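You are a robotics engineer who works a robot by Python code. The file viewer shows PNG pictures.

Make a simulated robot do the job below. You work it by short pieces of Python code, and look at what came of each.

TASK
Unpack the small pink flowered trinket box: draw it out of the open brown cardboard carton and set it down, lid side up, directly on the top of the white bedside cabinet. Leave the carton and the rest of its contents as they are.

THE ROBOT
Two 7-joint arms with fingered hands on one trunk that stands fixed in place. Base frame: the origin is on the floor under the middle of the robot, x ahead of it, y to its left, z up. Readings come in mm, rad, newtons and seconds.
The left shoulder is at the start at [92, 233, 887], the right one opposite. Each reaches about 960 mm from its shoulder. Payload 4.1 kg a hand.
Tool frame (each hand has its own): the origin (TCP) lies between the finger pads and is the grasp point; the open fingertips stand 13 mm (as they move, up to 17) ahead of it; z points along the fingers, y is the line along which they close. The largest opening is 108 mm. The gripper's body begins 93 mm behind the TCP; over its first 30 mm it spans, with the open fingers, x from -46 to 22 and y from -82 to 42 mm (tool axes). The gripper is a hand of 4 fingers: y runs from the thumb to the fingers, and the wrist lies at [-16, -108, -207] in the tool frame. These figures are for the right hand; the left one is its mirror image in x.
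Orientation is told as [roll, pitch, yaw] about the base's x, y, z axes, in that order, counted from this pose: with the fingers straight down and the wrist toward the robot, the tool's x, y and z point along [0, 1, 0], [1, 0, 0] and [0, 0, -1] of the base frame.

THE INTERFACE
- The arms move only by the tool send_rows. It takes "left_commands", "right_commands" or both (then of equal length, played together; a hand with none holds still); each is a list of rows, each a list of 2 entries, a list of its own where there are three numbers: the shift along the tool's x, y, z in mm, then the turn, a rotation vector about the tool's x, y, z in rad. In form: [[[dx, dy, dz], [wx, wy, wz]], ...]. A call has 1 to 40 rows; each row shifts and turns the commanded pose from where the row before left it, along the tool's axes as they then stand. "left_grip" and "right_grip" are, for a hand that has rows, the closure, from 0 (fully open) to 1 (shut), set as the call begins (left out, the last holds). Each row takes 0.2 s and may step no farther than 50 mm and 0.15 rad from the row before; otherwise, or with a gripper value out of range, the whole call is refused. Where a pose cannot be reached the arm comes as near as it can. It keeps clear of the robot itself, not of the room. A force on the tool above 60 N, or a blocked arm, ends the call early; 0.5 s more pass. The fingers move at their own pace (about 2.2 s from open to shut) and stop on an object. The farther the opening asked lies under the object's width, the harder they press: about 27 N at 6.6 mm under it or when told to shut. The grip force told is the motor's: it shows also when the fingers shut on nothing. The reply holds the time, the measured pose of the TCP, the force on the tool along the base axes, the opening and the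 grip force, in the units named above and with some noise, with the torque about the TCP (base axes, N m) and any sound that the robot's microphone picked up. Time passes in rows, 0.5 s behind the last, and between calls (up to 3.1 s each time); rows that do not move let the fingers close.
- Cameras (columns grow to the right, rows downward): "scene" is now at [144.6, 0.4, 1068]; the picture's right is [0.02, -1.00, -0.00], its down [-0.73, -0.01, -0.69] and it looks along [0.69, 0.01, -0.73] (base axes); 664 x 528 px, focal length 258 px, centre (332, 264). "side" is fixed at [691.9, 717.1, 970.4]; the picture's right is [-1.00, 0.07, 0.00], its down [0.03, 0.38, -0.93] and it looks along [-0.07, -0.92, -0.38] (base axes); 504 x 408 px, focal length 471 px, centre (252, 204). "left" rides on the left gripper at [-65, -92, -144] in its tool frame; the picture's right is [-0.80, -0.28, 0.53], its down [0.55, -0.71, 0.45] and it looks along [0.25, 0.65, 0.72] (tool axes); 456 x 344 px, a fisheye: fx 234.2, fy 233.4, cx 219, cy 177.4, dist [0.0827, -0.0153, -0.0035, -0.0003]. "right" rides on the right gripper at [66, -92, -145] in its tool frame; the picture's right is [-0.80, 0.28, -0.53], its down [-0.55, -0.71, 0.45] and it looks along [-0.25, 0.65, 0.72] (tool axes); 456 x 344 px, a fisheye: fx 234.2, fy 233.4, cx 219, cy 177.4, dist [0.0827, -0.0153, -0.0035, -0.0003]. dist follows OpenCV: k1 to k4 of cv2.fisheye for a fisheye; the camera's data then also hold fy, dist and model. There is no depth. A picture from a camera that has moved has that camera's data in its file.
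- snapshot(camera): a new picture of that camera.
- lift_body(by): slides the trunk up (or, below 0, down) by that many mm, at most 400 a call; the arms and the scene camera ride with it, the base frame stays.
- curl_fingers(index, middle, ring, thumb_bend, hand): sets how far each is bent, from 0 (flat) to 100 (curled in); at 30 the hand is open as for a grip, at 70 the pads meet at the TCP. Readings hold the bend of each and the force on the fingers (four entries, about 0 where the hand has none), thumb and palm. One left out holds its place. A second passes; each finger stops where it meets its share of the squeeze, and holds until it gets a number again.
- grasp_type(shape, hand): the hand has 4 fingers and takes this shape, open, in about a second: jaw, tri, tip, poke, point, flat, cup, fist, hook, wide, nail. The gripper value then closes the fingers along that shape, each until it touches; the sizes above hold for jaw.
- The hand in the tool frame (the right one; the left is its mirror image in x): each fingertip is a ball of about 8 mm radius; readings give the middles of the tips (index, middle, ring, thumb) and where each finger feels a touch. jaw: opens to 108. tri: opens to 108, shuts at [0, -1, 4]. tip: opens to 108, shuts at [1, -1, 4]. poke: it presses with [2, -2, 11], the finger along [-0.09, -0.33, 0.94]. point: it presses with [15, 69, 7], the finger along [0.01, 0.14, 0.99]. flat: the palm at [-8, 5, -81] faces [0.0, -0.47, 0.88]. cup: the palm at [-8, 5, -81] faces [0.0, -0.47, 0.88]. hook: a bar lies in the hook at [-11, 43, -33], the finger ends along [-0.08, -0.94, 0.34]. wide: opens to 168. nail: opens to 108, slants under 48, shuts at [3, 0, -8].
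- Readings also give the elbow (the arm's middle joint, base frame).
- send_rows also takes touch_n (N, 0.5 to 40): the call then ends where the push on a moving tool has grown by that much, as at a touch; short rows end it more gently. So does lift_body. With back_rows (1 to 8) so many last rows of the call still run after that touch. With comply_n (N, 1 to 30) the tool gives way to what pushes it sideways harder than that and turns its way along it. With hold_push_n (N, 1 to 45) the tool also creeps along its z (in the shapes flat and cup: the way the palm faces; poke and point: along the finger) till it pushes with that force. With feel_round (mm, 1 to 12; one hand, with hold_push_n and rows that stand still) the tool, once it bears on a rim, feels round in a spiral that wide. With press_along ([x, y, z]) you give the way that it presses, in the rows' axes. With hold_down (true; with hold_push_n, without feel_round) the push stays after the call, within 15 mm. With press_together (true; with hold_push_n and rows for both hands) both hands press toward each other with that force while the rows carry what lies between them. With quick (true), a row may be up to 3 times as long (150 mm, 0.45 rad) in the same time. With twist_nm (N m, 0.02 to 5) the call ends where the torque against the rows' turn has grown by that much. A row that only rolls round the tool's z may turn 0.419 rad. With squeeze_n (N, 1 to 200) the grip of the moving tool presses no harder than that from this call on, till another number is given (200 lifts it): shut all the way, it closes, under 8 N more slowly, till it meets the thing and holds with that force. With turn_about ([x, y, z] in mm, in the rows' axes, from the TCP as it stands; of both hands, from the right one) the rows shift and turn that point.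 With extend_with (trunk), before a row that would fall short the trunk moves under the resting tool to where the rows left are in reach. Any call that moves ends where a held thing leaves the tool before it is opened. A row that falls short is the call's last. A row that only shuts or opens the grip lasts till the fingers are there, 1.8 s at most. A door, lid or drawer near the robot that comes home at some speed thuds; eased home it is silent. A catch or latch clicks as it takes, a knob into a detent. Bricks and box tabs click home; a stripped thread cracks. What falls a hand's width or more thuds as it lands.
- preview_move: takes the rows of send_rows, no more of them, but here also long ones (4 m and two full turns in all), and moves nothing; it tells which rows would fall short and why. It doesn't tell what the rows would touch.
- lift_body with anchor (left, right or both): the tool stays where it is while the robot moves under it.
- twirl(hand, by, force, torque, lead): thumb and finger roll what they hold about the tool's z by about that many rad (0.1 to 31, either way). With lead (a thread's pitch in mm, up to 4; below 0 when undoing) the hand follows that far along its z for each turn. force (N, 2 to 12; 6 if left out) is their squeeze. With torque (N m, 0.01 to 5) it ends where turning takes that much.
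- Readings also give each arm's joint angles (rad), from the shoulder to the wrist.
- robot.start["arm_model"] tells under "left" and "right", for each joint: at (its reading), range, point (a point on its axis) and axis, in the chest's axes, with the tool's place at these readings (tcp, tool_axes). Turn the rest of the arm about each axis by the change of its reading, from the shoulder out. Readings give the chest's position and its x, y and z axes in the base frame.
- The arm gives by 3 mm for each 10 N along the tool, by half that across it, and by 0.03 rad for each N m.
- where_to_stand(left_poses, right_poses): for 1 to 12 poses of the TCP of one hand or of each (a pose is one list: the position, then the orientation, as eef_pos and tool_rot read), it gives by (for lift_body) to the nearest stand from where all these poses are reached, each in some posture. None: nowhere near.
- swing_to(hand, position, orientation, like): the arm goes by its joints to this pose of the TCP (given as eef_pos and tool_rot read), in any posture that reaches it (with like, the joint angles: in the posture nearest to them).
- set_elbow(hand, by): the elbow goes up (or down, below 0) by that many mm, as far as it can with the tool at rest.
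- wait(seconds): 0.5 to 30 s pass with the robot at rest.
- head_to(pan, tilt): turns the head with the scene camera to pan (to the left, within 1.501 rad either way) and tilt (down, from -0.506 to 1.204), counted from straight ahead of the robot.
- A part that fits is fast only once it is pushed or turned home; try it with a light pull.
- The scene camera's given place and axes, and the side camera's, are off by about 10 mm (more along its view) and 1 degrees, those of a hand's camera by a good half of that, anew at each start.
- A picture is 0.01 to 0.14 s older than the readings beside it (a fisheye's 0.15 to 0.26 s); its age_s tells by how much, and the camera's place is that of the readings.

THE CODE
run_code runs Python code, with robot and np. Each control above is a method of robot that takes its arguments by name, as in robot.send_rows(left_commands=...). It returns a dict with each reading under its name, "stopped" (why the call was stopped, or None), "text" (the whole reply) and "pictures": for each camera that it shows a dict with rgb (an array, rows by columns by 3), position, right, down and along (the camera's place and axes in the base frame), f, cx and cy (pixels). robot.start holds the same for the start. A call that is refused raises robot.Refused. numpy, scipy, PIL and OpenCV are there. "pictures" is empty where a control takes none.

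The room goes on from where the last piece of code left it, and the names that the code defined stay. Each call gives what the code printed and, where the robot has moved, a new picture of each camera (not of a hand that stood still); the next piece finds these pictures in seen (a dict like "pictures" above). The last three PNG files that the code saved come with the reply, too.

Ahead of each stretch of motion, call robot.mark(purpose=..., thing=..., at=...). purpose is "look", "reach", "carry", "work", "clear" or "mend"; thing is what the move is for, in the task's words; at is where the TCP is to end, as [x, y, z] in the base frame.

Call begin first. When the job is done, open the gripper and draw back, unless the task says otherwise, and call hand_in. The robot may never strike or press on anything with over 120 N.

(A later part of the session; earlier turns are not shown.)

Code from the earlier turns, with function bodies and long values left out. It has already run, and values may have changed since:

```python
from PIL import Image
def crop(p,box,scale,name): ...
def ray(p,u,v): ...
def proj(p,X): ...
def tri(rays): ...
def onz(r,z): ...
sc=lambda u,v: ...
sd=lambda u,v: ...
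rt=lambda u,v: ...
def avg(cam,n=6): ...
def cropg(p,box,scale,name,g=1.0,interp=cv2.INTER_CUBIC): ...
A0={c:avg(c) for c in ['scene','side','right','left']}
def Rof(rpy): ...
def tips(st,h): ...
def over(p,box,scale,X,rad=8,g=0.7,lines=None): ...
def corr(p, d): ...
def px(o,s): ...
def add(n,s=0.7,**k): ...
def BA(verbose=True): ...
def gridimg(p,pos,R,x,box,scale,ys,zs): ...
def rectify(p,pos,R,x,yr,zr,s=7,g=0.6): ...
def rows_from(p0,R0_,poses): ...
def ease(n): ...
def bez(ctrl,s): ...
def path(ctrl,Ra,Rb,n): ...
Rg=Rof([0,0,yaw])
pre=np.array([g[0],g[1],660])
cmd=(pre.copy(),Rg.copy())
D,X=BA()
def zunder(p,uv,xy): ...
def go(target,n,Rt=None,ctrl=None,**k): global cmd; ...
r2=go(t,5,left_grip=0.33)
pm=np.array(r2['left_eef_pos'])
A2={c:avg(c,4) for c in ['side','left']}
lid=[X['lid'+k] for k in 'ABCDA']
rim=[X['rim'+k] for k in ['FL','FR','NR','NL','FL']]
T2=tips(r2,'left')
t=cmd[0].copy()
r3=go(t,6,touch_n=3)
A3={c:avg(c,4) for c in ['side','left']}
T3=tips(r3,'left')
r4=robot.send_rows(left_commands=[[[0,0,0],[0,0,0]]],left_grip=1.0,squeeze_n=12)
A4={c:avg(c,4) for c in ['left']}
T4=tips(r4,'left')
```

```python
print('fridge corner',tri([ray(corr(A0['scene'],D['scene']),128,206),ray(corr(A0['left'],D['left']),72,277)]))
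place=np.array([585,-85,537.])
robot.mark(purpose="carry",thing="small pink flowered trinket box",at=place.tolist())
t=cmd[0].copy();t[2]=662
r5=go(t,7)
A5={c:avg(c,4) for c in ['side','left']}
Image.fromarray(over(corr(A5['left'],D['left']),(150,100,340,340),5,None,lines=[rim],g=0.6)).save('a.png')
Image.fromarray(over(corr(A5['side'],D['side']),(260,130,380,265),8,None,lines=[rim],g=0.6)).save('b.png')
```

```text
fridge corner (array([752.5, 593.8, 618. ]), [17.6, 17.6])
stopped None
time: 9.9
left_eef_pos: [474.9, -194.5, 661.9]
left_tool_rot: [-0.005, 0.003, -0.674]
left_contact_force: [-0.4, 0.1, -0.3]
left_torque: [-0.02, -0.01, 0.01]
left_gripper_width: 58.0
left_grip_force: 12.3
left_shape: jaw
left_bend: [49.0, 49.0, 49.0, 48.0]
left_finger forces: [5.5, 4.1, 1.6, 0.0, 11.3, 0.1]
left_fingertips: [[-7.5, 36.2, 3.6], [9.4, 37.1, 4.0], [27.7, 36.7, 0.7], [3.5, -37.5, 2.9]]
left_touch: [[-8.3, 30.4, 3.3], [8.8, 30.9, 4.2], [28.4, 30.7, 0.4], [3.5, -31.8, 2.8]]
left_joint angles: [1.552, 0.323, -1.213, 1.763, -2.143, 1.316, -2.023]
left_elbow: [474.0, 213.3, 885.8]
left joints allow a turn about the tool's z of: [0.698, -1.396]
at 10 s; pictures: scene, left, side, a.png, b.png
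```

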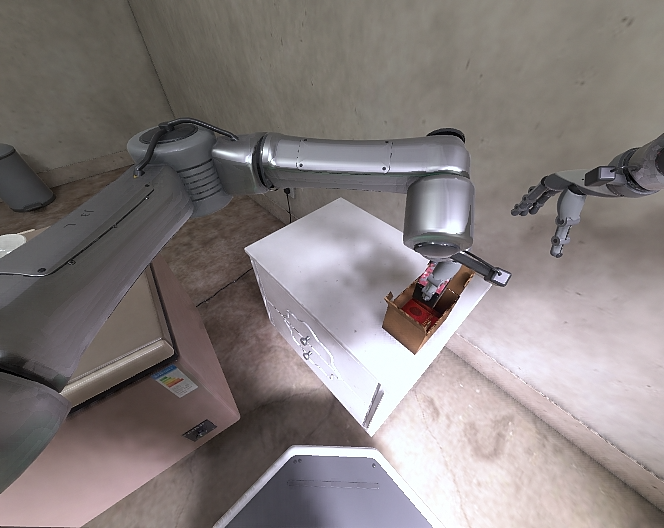

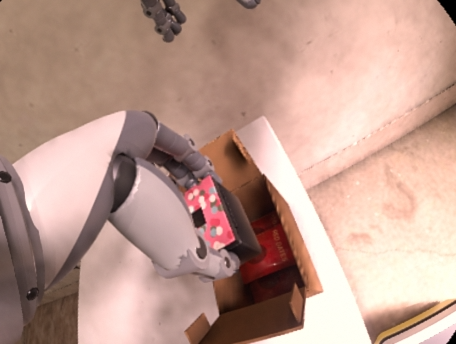

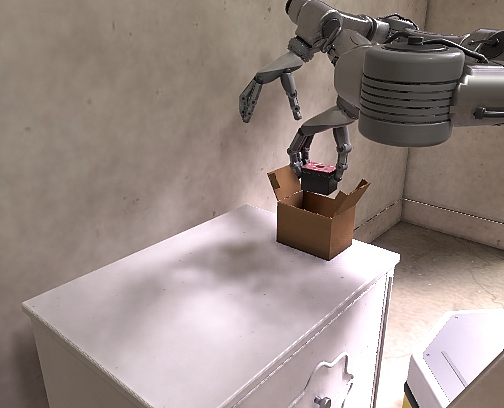

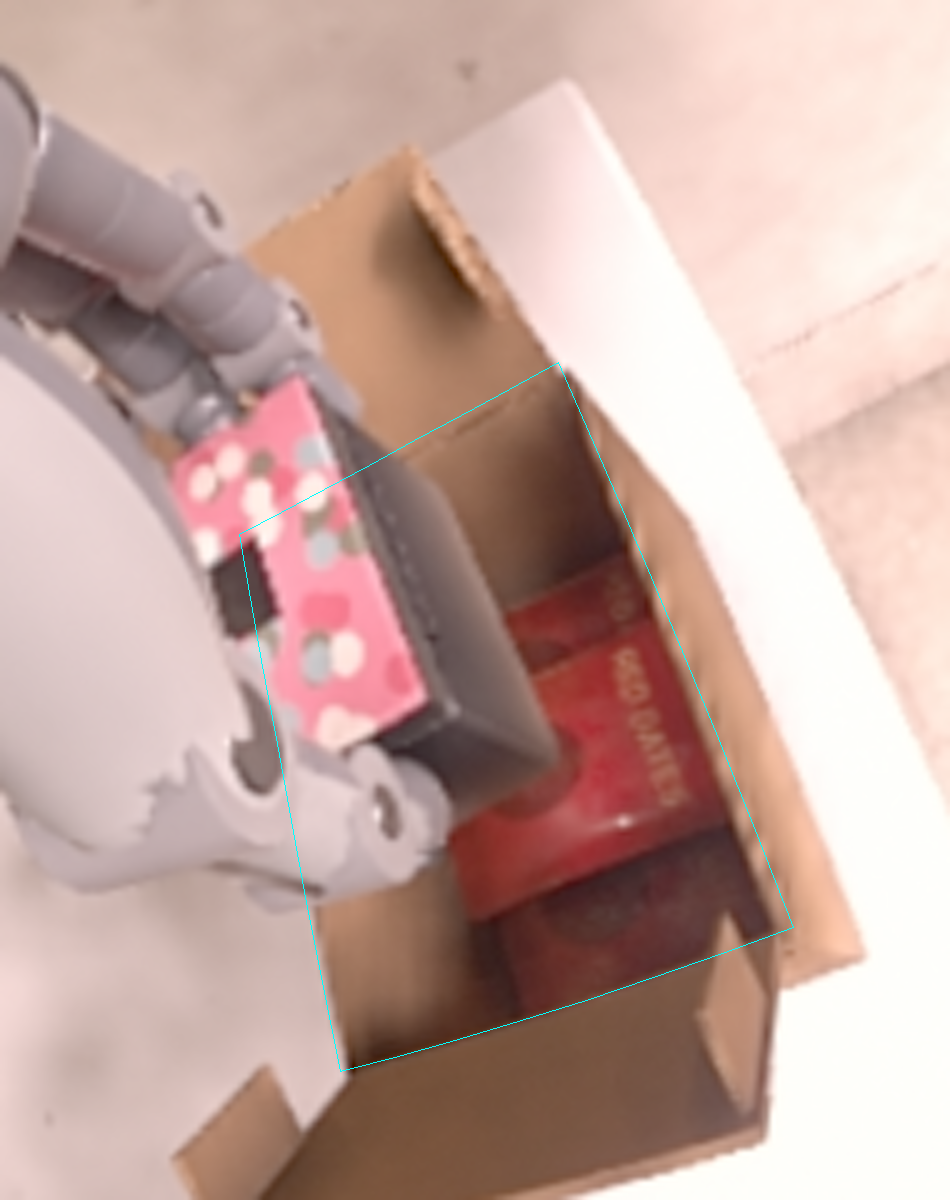

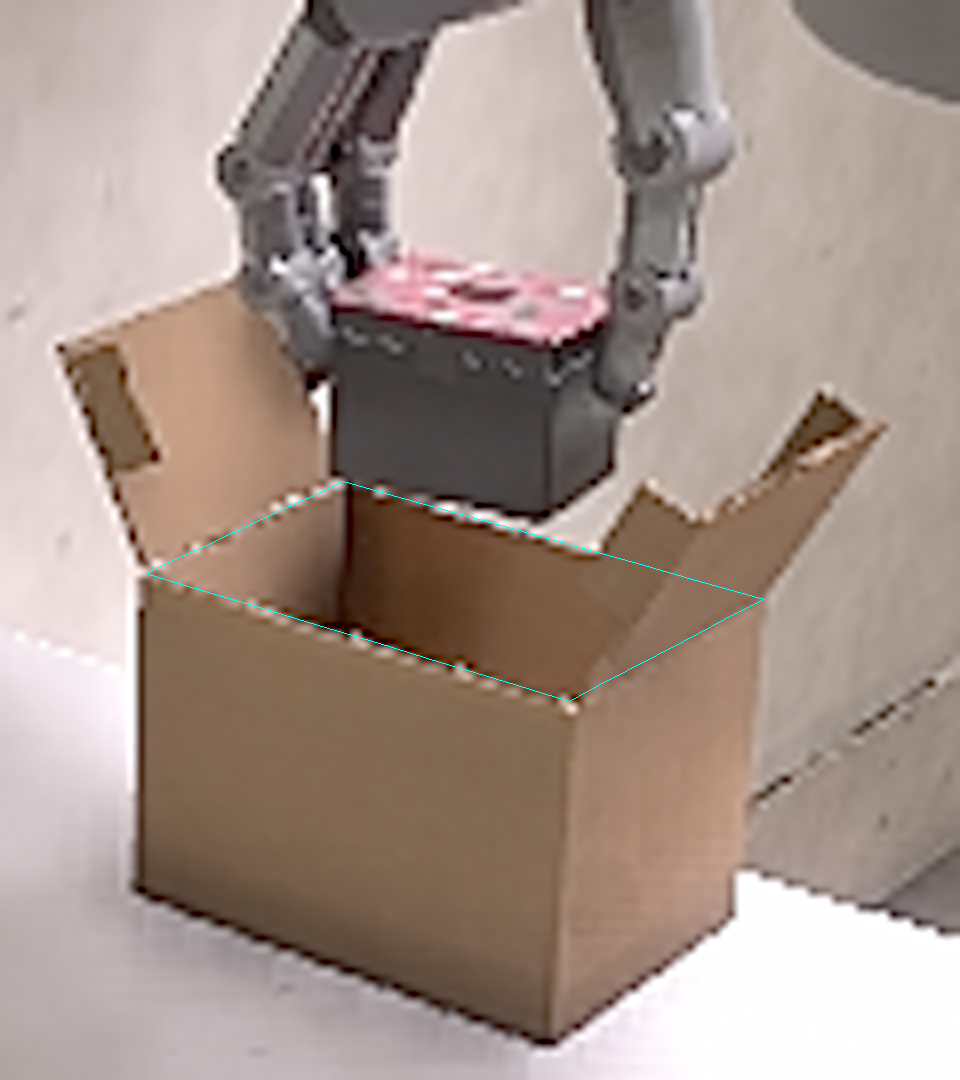

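```python
place=np.array([620,-50,537.])
robot.mark(purpose="carry",thing="small pink flowered trinket box",at=place.tolist())
tt=np.array([620,-50,549.]);ctrl=[np.array([560,-110,675.]),np.array([620,-50,660.])]
ps=path([cmd[0]]+ctrl+[tt],cmd[1],cmd[1],13)
for q,_ in ps:
    c=q+Rg@np.array([-65,-92,-144]);print(q,'side dist',round((q[0]+q[1]-360)/1.414),'cam',c,round((c[0]+c[1]-360)/1.414))
print(robot.preview_move(left_commands=rows_from(cmd[0],cmd[1],ps))['text'])
r6=go(tt,13,ctrl=ctrl)
```

```text
[ 479.2 -191.4  662.4] side dist -51 cam [ 366.8 -184.1  806.4] -125
[ 487.4 -183.2  663.6] side dist -39 cam [ 375.  -175.8  807.6] -114
[ 500.6 -169.9  665. ] side dist -21 cam [ 388.2 -162.5  809. ] -95
[ 518.  -152.4  665.9] side dist 4 cam [ 405.6 -145.   809.9] -70
[ 538.6 -131.7  665. ] side dist 33 cam [ 426.2 -124.3  809. ] -41
[ 560.9 -109.2  660.5] side dist 65 cam [ 448.5 -101.8  804.5] -9
[582.9 -87.2 649.8] side dist 96 cam [470.5 -79.8 793.8] 22
[601.1 -69.  630.9] side dist 122 cam [488.7 -61.6 774.9] 47
[612.4 -57.6 606.7] side dist 138 cam [500.  -50.2 750.7] 64
[617.7 -52.3 583.2] side dist 145 cam [505.3 -44.9 727.2] 71
[619.6 -50.4 564.7] side dist 148 cam [507.2 -43.  708.7] 74
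[620. -50. 553.] side dist 148 cam [507.6 -42.6 697. ] 74
[620. -50. 549.] side dist 149 cam [507.6 -42.6 693. ] 74
every row is in reach
left fingertips at the last pose, as now bent (base frame): [[642.0, -79.0, 546.0], [654.0, -66.0, 546.0], [666.0, -51.0, 550.0], [592.0, -23.0, 547.0]]
stopped None
time: 13.0
left_eef_pos: [617.4, -51.6, 549.2]
left_tool_rot: [-0.002, -0.002, -0.677]
left_contact_force: [-0.6, -0.1, -0.8]
left_torque: [0.02, 0.01, -0.01]
left_gripper_width: 57.3
left_grip_force: 12.2
left_shape: jaw
left_bend: [49.0, 49.0, 49.0, 48.0]
left_finger forces: [5.6, 4.1, 1.9, 0.1, 11.4, 0.0]
left_fingertips: [[-9.1, 36.0, 5.1], [10.1, 36.1, 3.3], [27.2, 35.4, 0.2], [3.5, -37.5, 2.9]]
left_touch: [[-9.0, 31.4, 4.5], [10.2, 30.9, 4.4], [26.9, 30.9, 0.3], [4.4, -33.3, 2.7]]
left_joint angles: [1.276, 0.606, -1.271, 1.576, -2.136, 0.946, -2.473]
left_elbow: [449.2, 346.1, 814.5]
left joints allow a turn about the tool's z of: [0.175, -3.142]
at 13 s; pictures: scene, left, side
```

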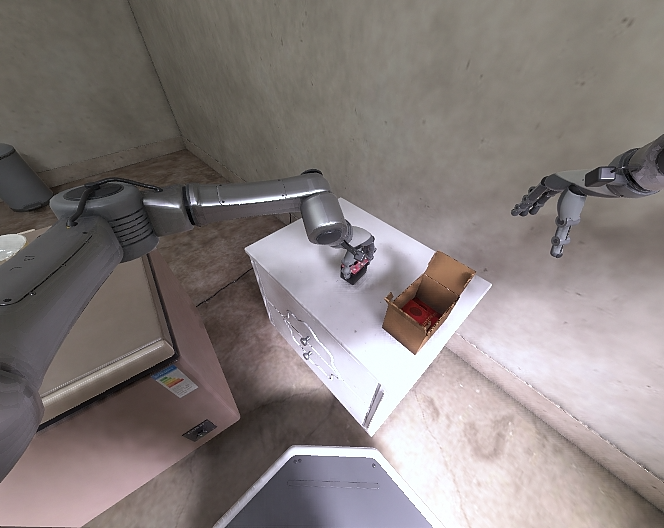

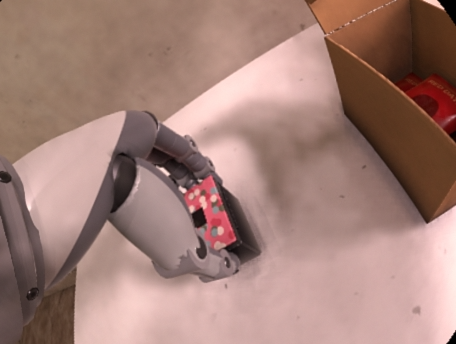

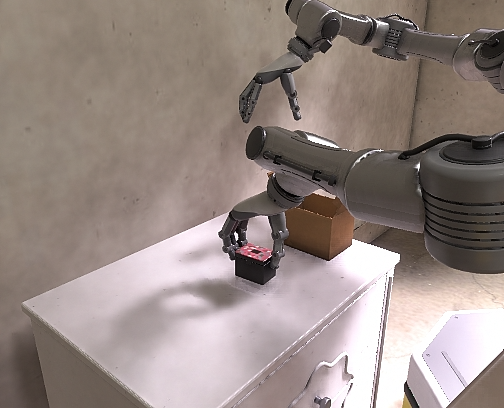

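```python
r7=robot.send_rows(left_commands=[[[0,0,3],[0,0,0]]]*2+[[[0,0,2],[0,0,0]]]*8,touch_n=2.5)
print(r7['stopped']);print('\n'.join(l for l in r7['text'].split('\n') if not l.startswith(('right','chest','head','trunk'))))
cmd=(np.array(r7['left_eef_pos']),Rof(r7['left_tool_rot']))
A7={c:avg(c,4) for c in ['side']}
cropg(A7['side'],(205,215,305,305),9,'a.png',0.7)
```

```text
stopped in row 7 (left hand): the force on the tool changed by as much as was asked; the commanded pose now lies on the row's line, as far along as the tool got
time: 14.9
left_eef_pos: [620.1, -50.7, 538.3]
left_tool_rot: [-0.002, -0.002, -0.677]
left_contact_force: [0.6, 0.5, -0.1]
left_torque: [-0.04, 0.01, -0.03]
left_gripper_width: 57.2
left_grip_force: 12.1
left_shape: jaw
left_bend: [49.0, 49.0, 49.0, 48.0]
left_finger forces: [5.8, 4.1, 1.9, 0.0, 11.4, 0.1]
left_fingertips: [[-9.1, 36.0, 5.1], [10.1, 36.1, 3.3], [27.5, 36.9, -0.1], [3.5, -37.5, 2.9]]
left_touch: [[-9.1, 30.9, 5.0], [9.7, 31.9, 3.6], [27.0, 31.4, 0.1], [4.3, -32.4, 3.6]]
left_joint angles: [1.26, 0.599, -1.281, 1.562, -2.15, 0.929, -2.475]
left_elbow: [450.2, 346.6, 810.2]
left joints allow a turn about the tool's z of: [0.175, -3.142]
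stopped in row 7 (left hand): the force on the tool changed by as much as was asked; the commanded pose now lies on the row's line, as far along as the tool got
at 15 s; pictures: scene, left, side, a.png
```

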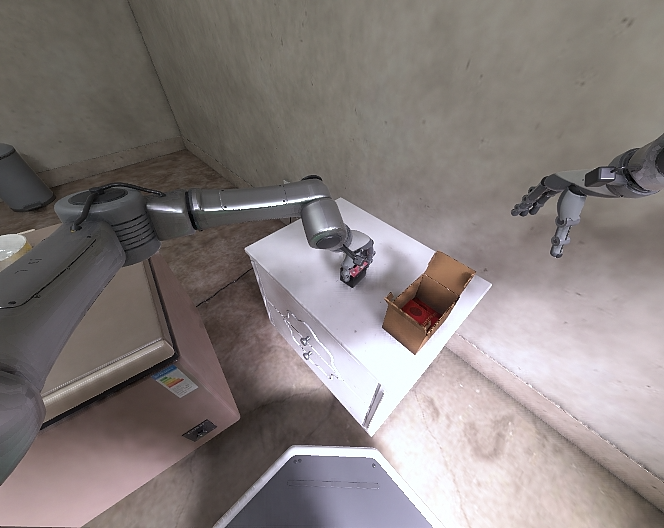

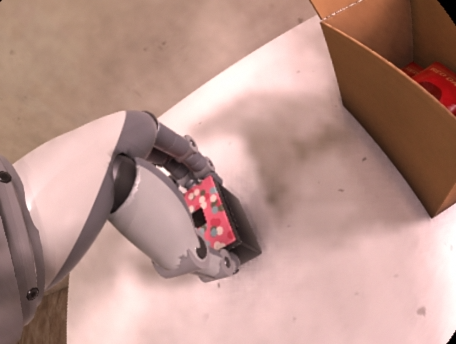

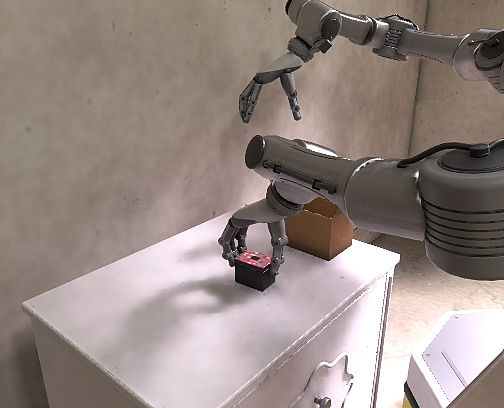

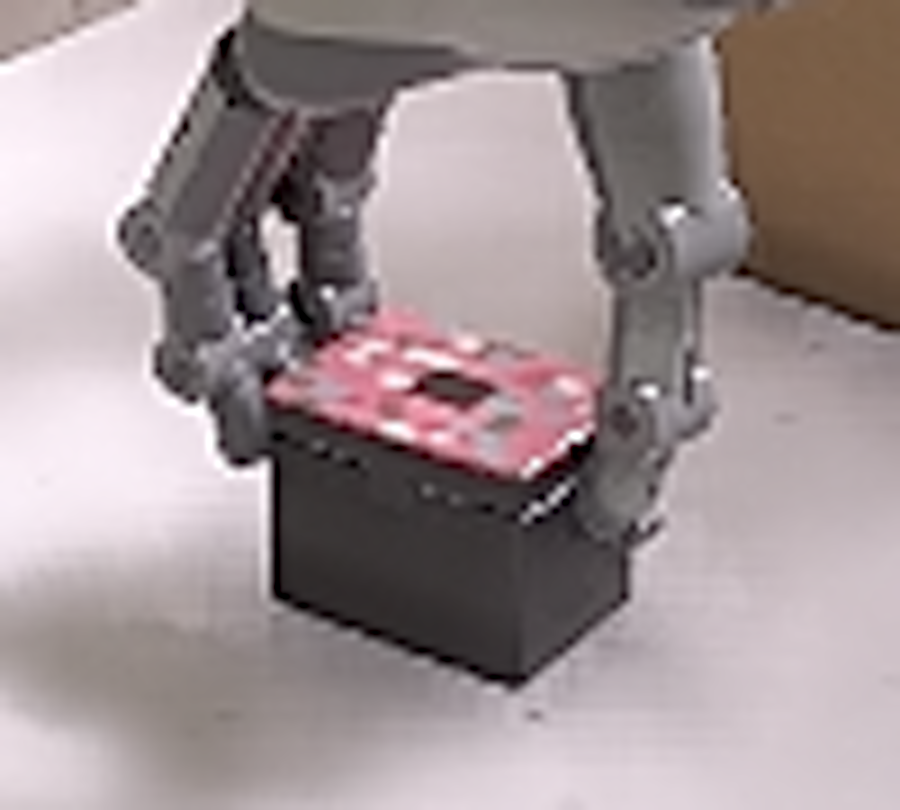

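```python
end=np.array([590,10,700.])
robot.mark(purpose="clear",thing="small pink flowered trinket box",at=end.tolist())
r8=robot.send_rows(left_commands=[[[0,0,0],[0,0,0]]],left_grip=0.2)
print(r8['left_gripper_width'],r8['left_finger forces'],r8['left_eef_pos'],r8['time'])
if r8['left_gripper_width']>76:
    r9=go(end,9,ctrl=[cmd[0]+np.array([0,0,110.])],left_grip=0.0)
A9={c:avg(c,4) for c in ['side','scene','left']}
cropg(A9['side'],(205,150,385,305),6,'a.png',0.7)
cropg(A9['scene'],(320,230,500,365),6,'b.png',0.7)
```

```text
89.2 [0.0, 0.1, 0.1, 0.0, 0.0, 0.0] [620.1, -50.6, 538.1] 16.3
stopped None
time: 18.4
left_eef_pos: [589.0, 11.6, 700.0]
left_tool_rot: [-0.002, -0.006, -0.675]
left_contact_force: [-0.4, -0.1, 0.1]
left_torque: [-0.01, 0.01, 0.0]
left_gripper_width: 105.9
left_grip_force: 0.1
left_shape: jaw
left_bend: [30.0, 30.0, 30.0, 30.0]
left_finger forces: [0.1, 0.0, 0.1, 0.1, 0.0, 0.0]
left_fingertips: [[-7.9, 61.6, 3.9], [9.9, 61.1, 4.9], [26.6, 61.9, 0.2], [6.9, -61.2, 2.3]]
left_joint angles: [1.426, 0.86, -1.159, 1.806, -1.883, 1.094, -2.505]
left_elbow: [428.7, 415.3, 907.9]
left joints allow a turn about the tool's z of: [0.175, -6.283]
at 18 s; pictures: scene, left, side, a.png, b.png
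```

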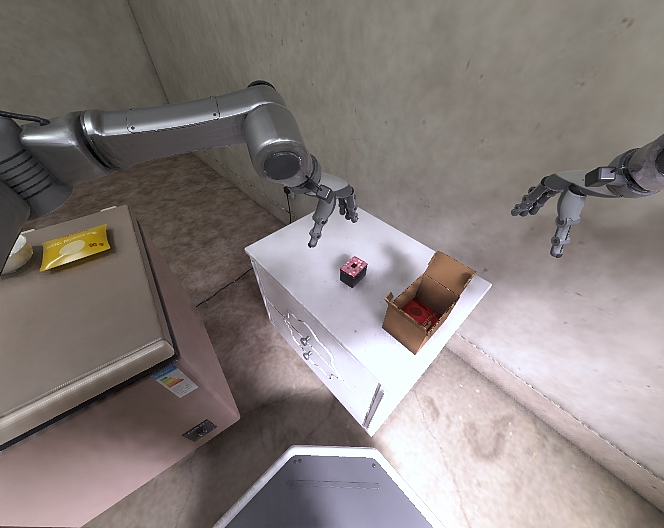

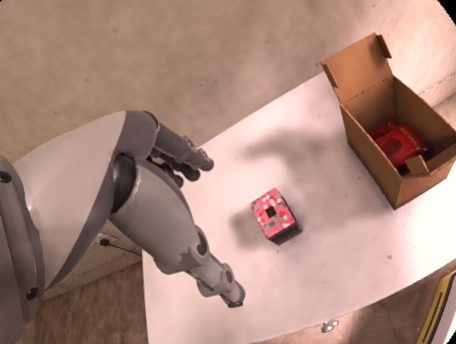

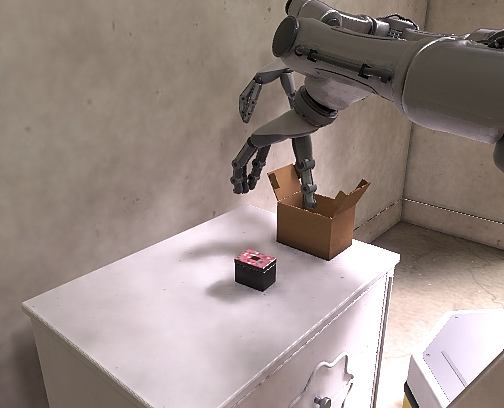

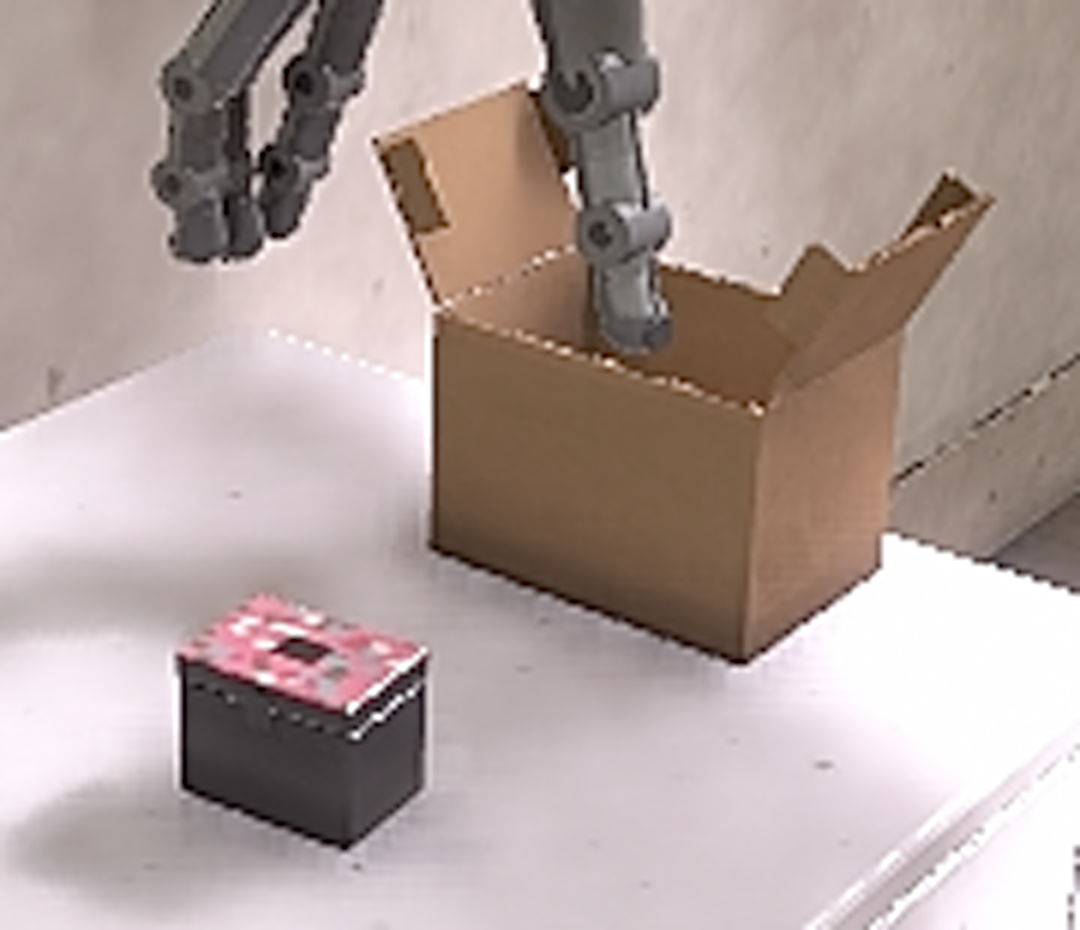

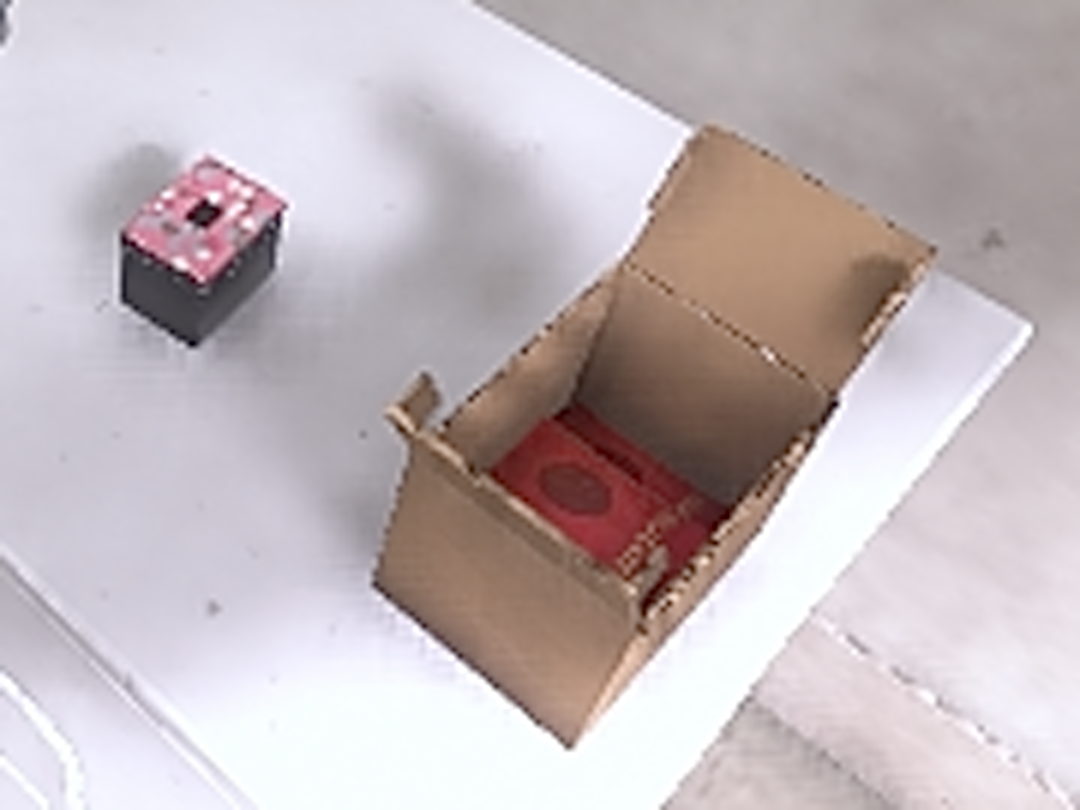

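Request:
hand_in()

```text
Handed in.
```

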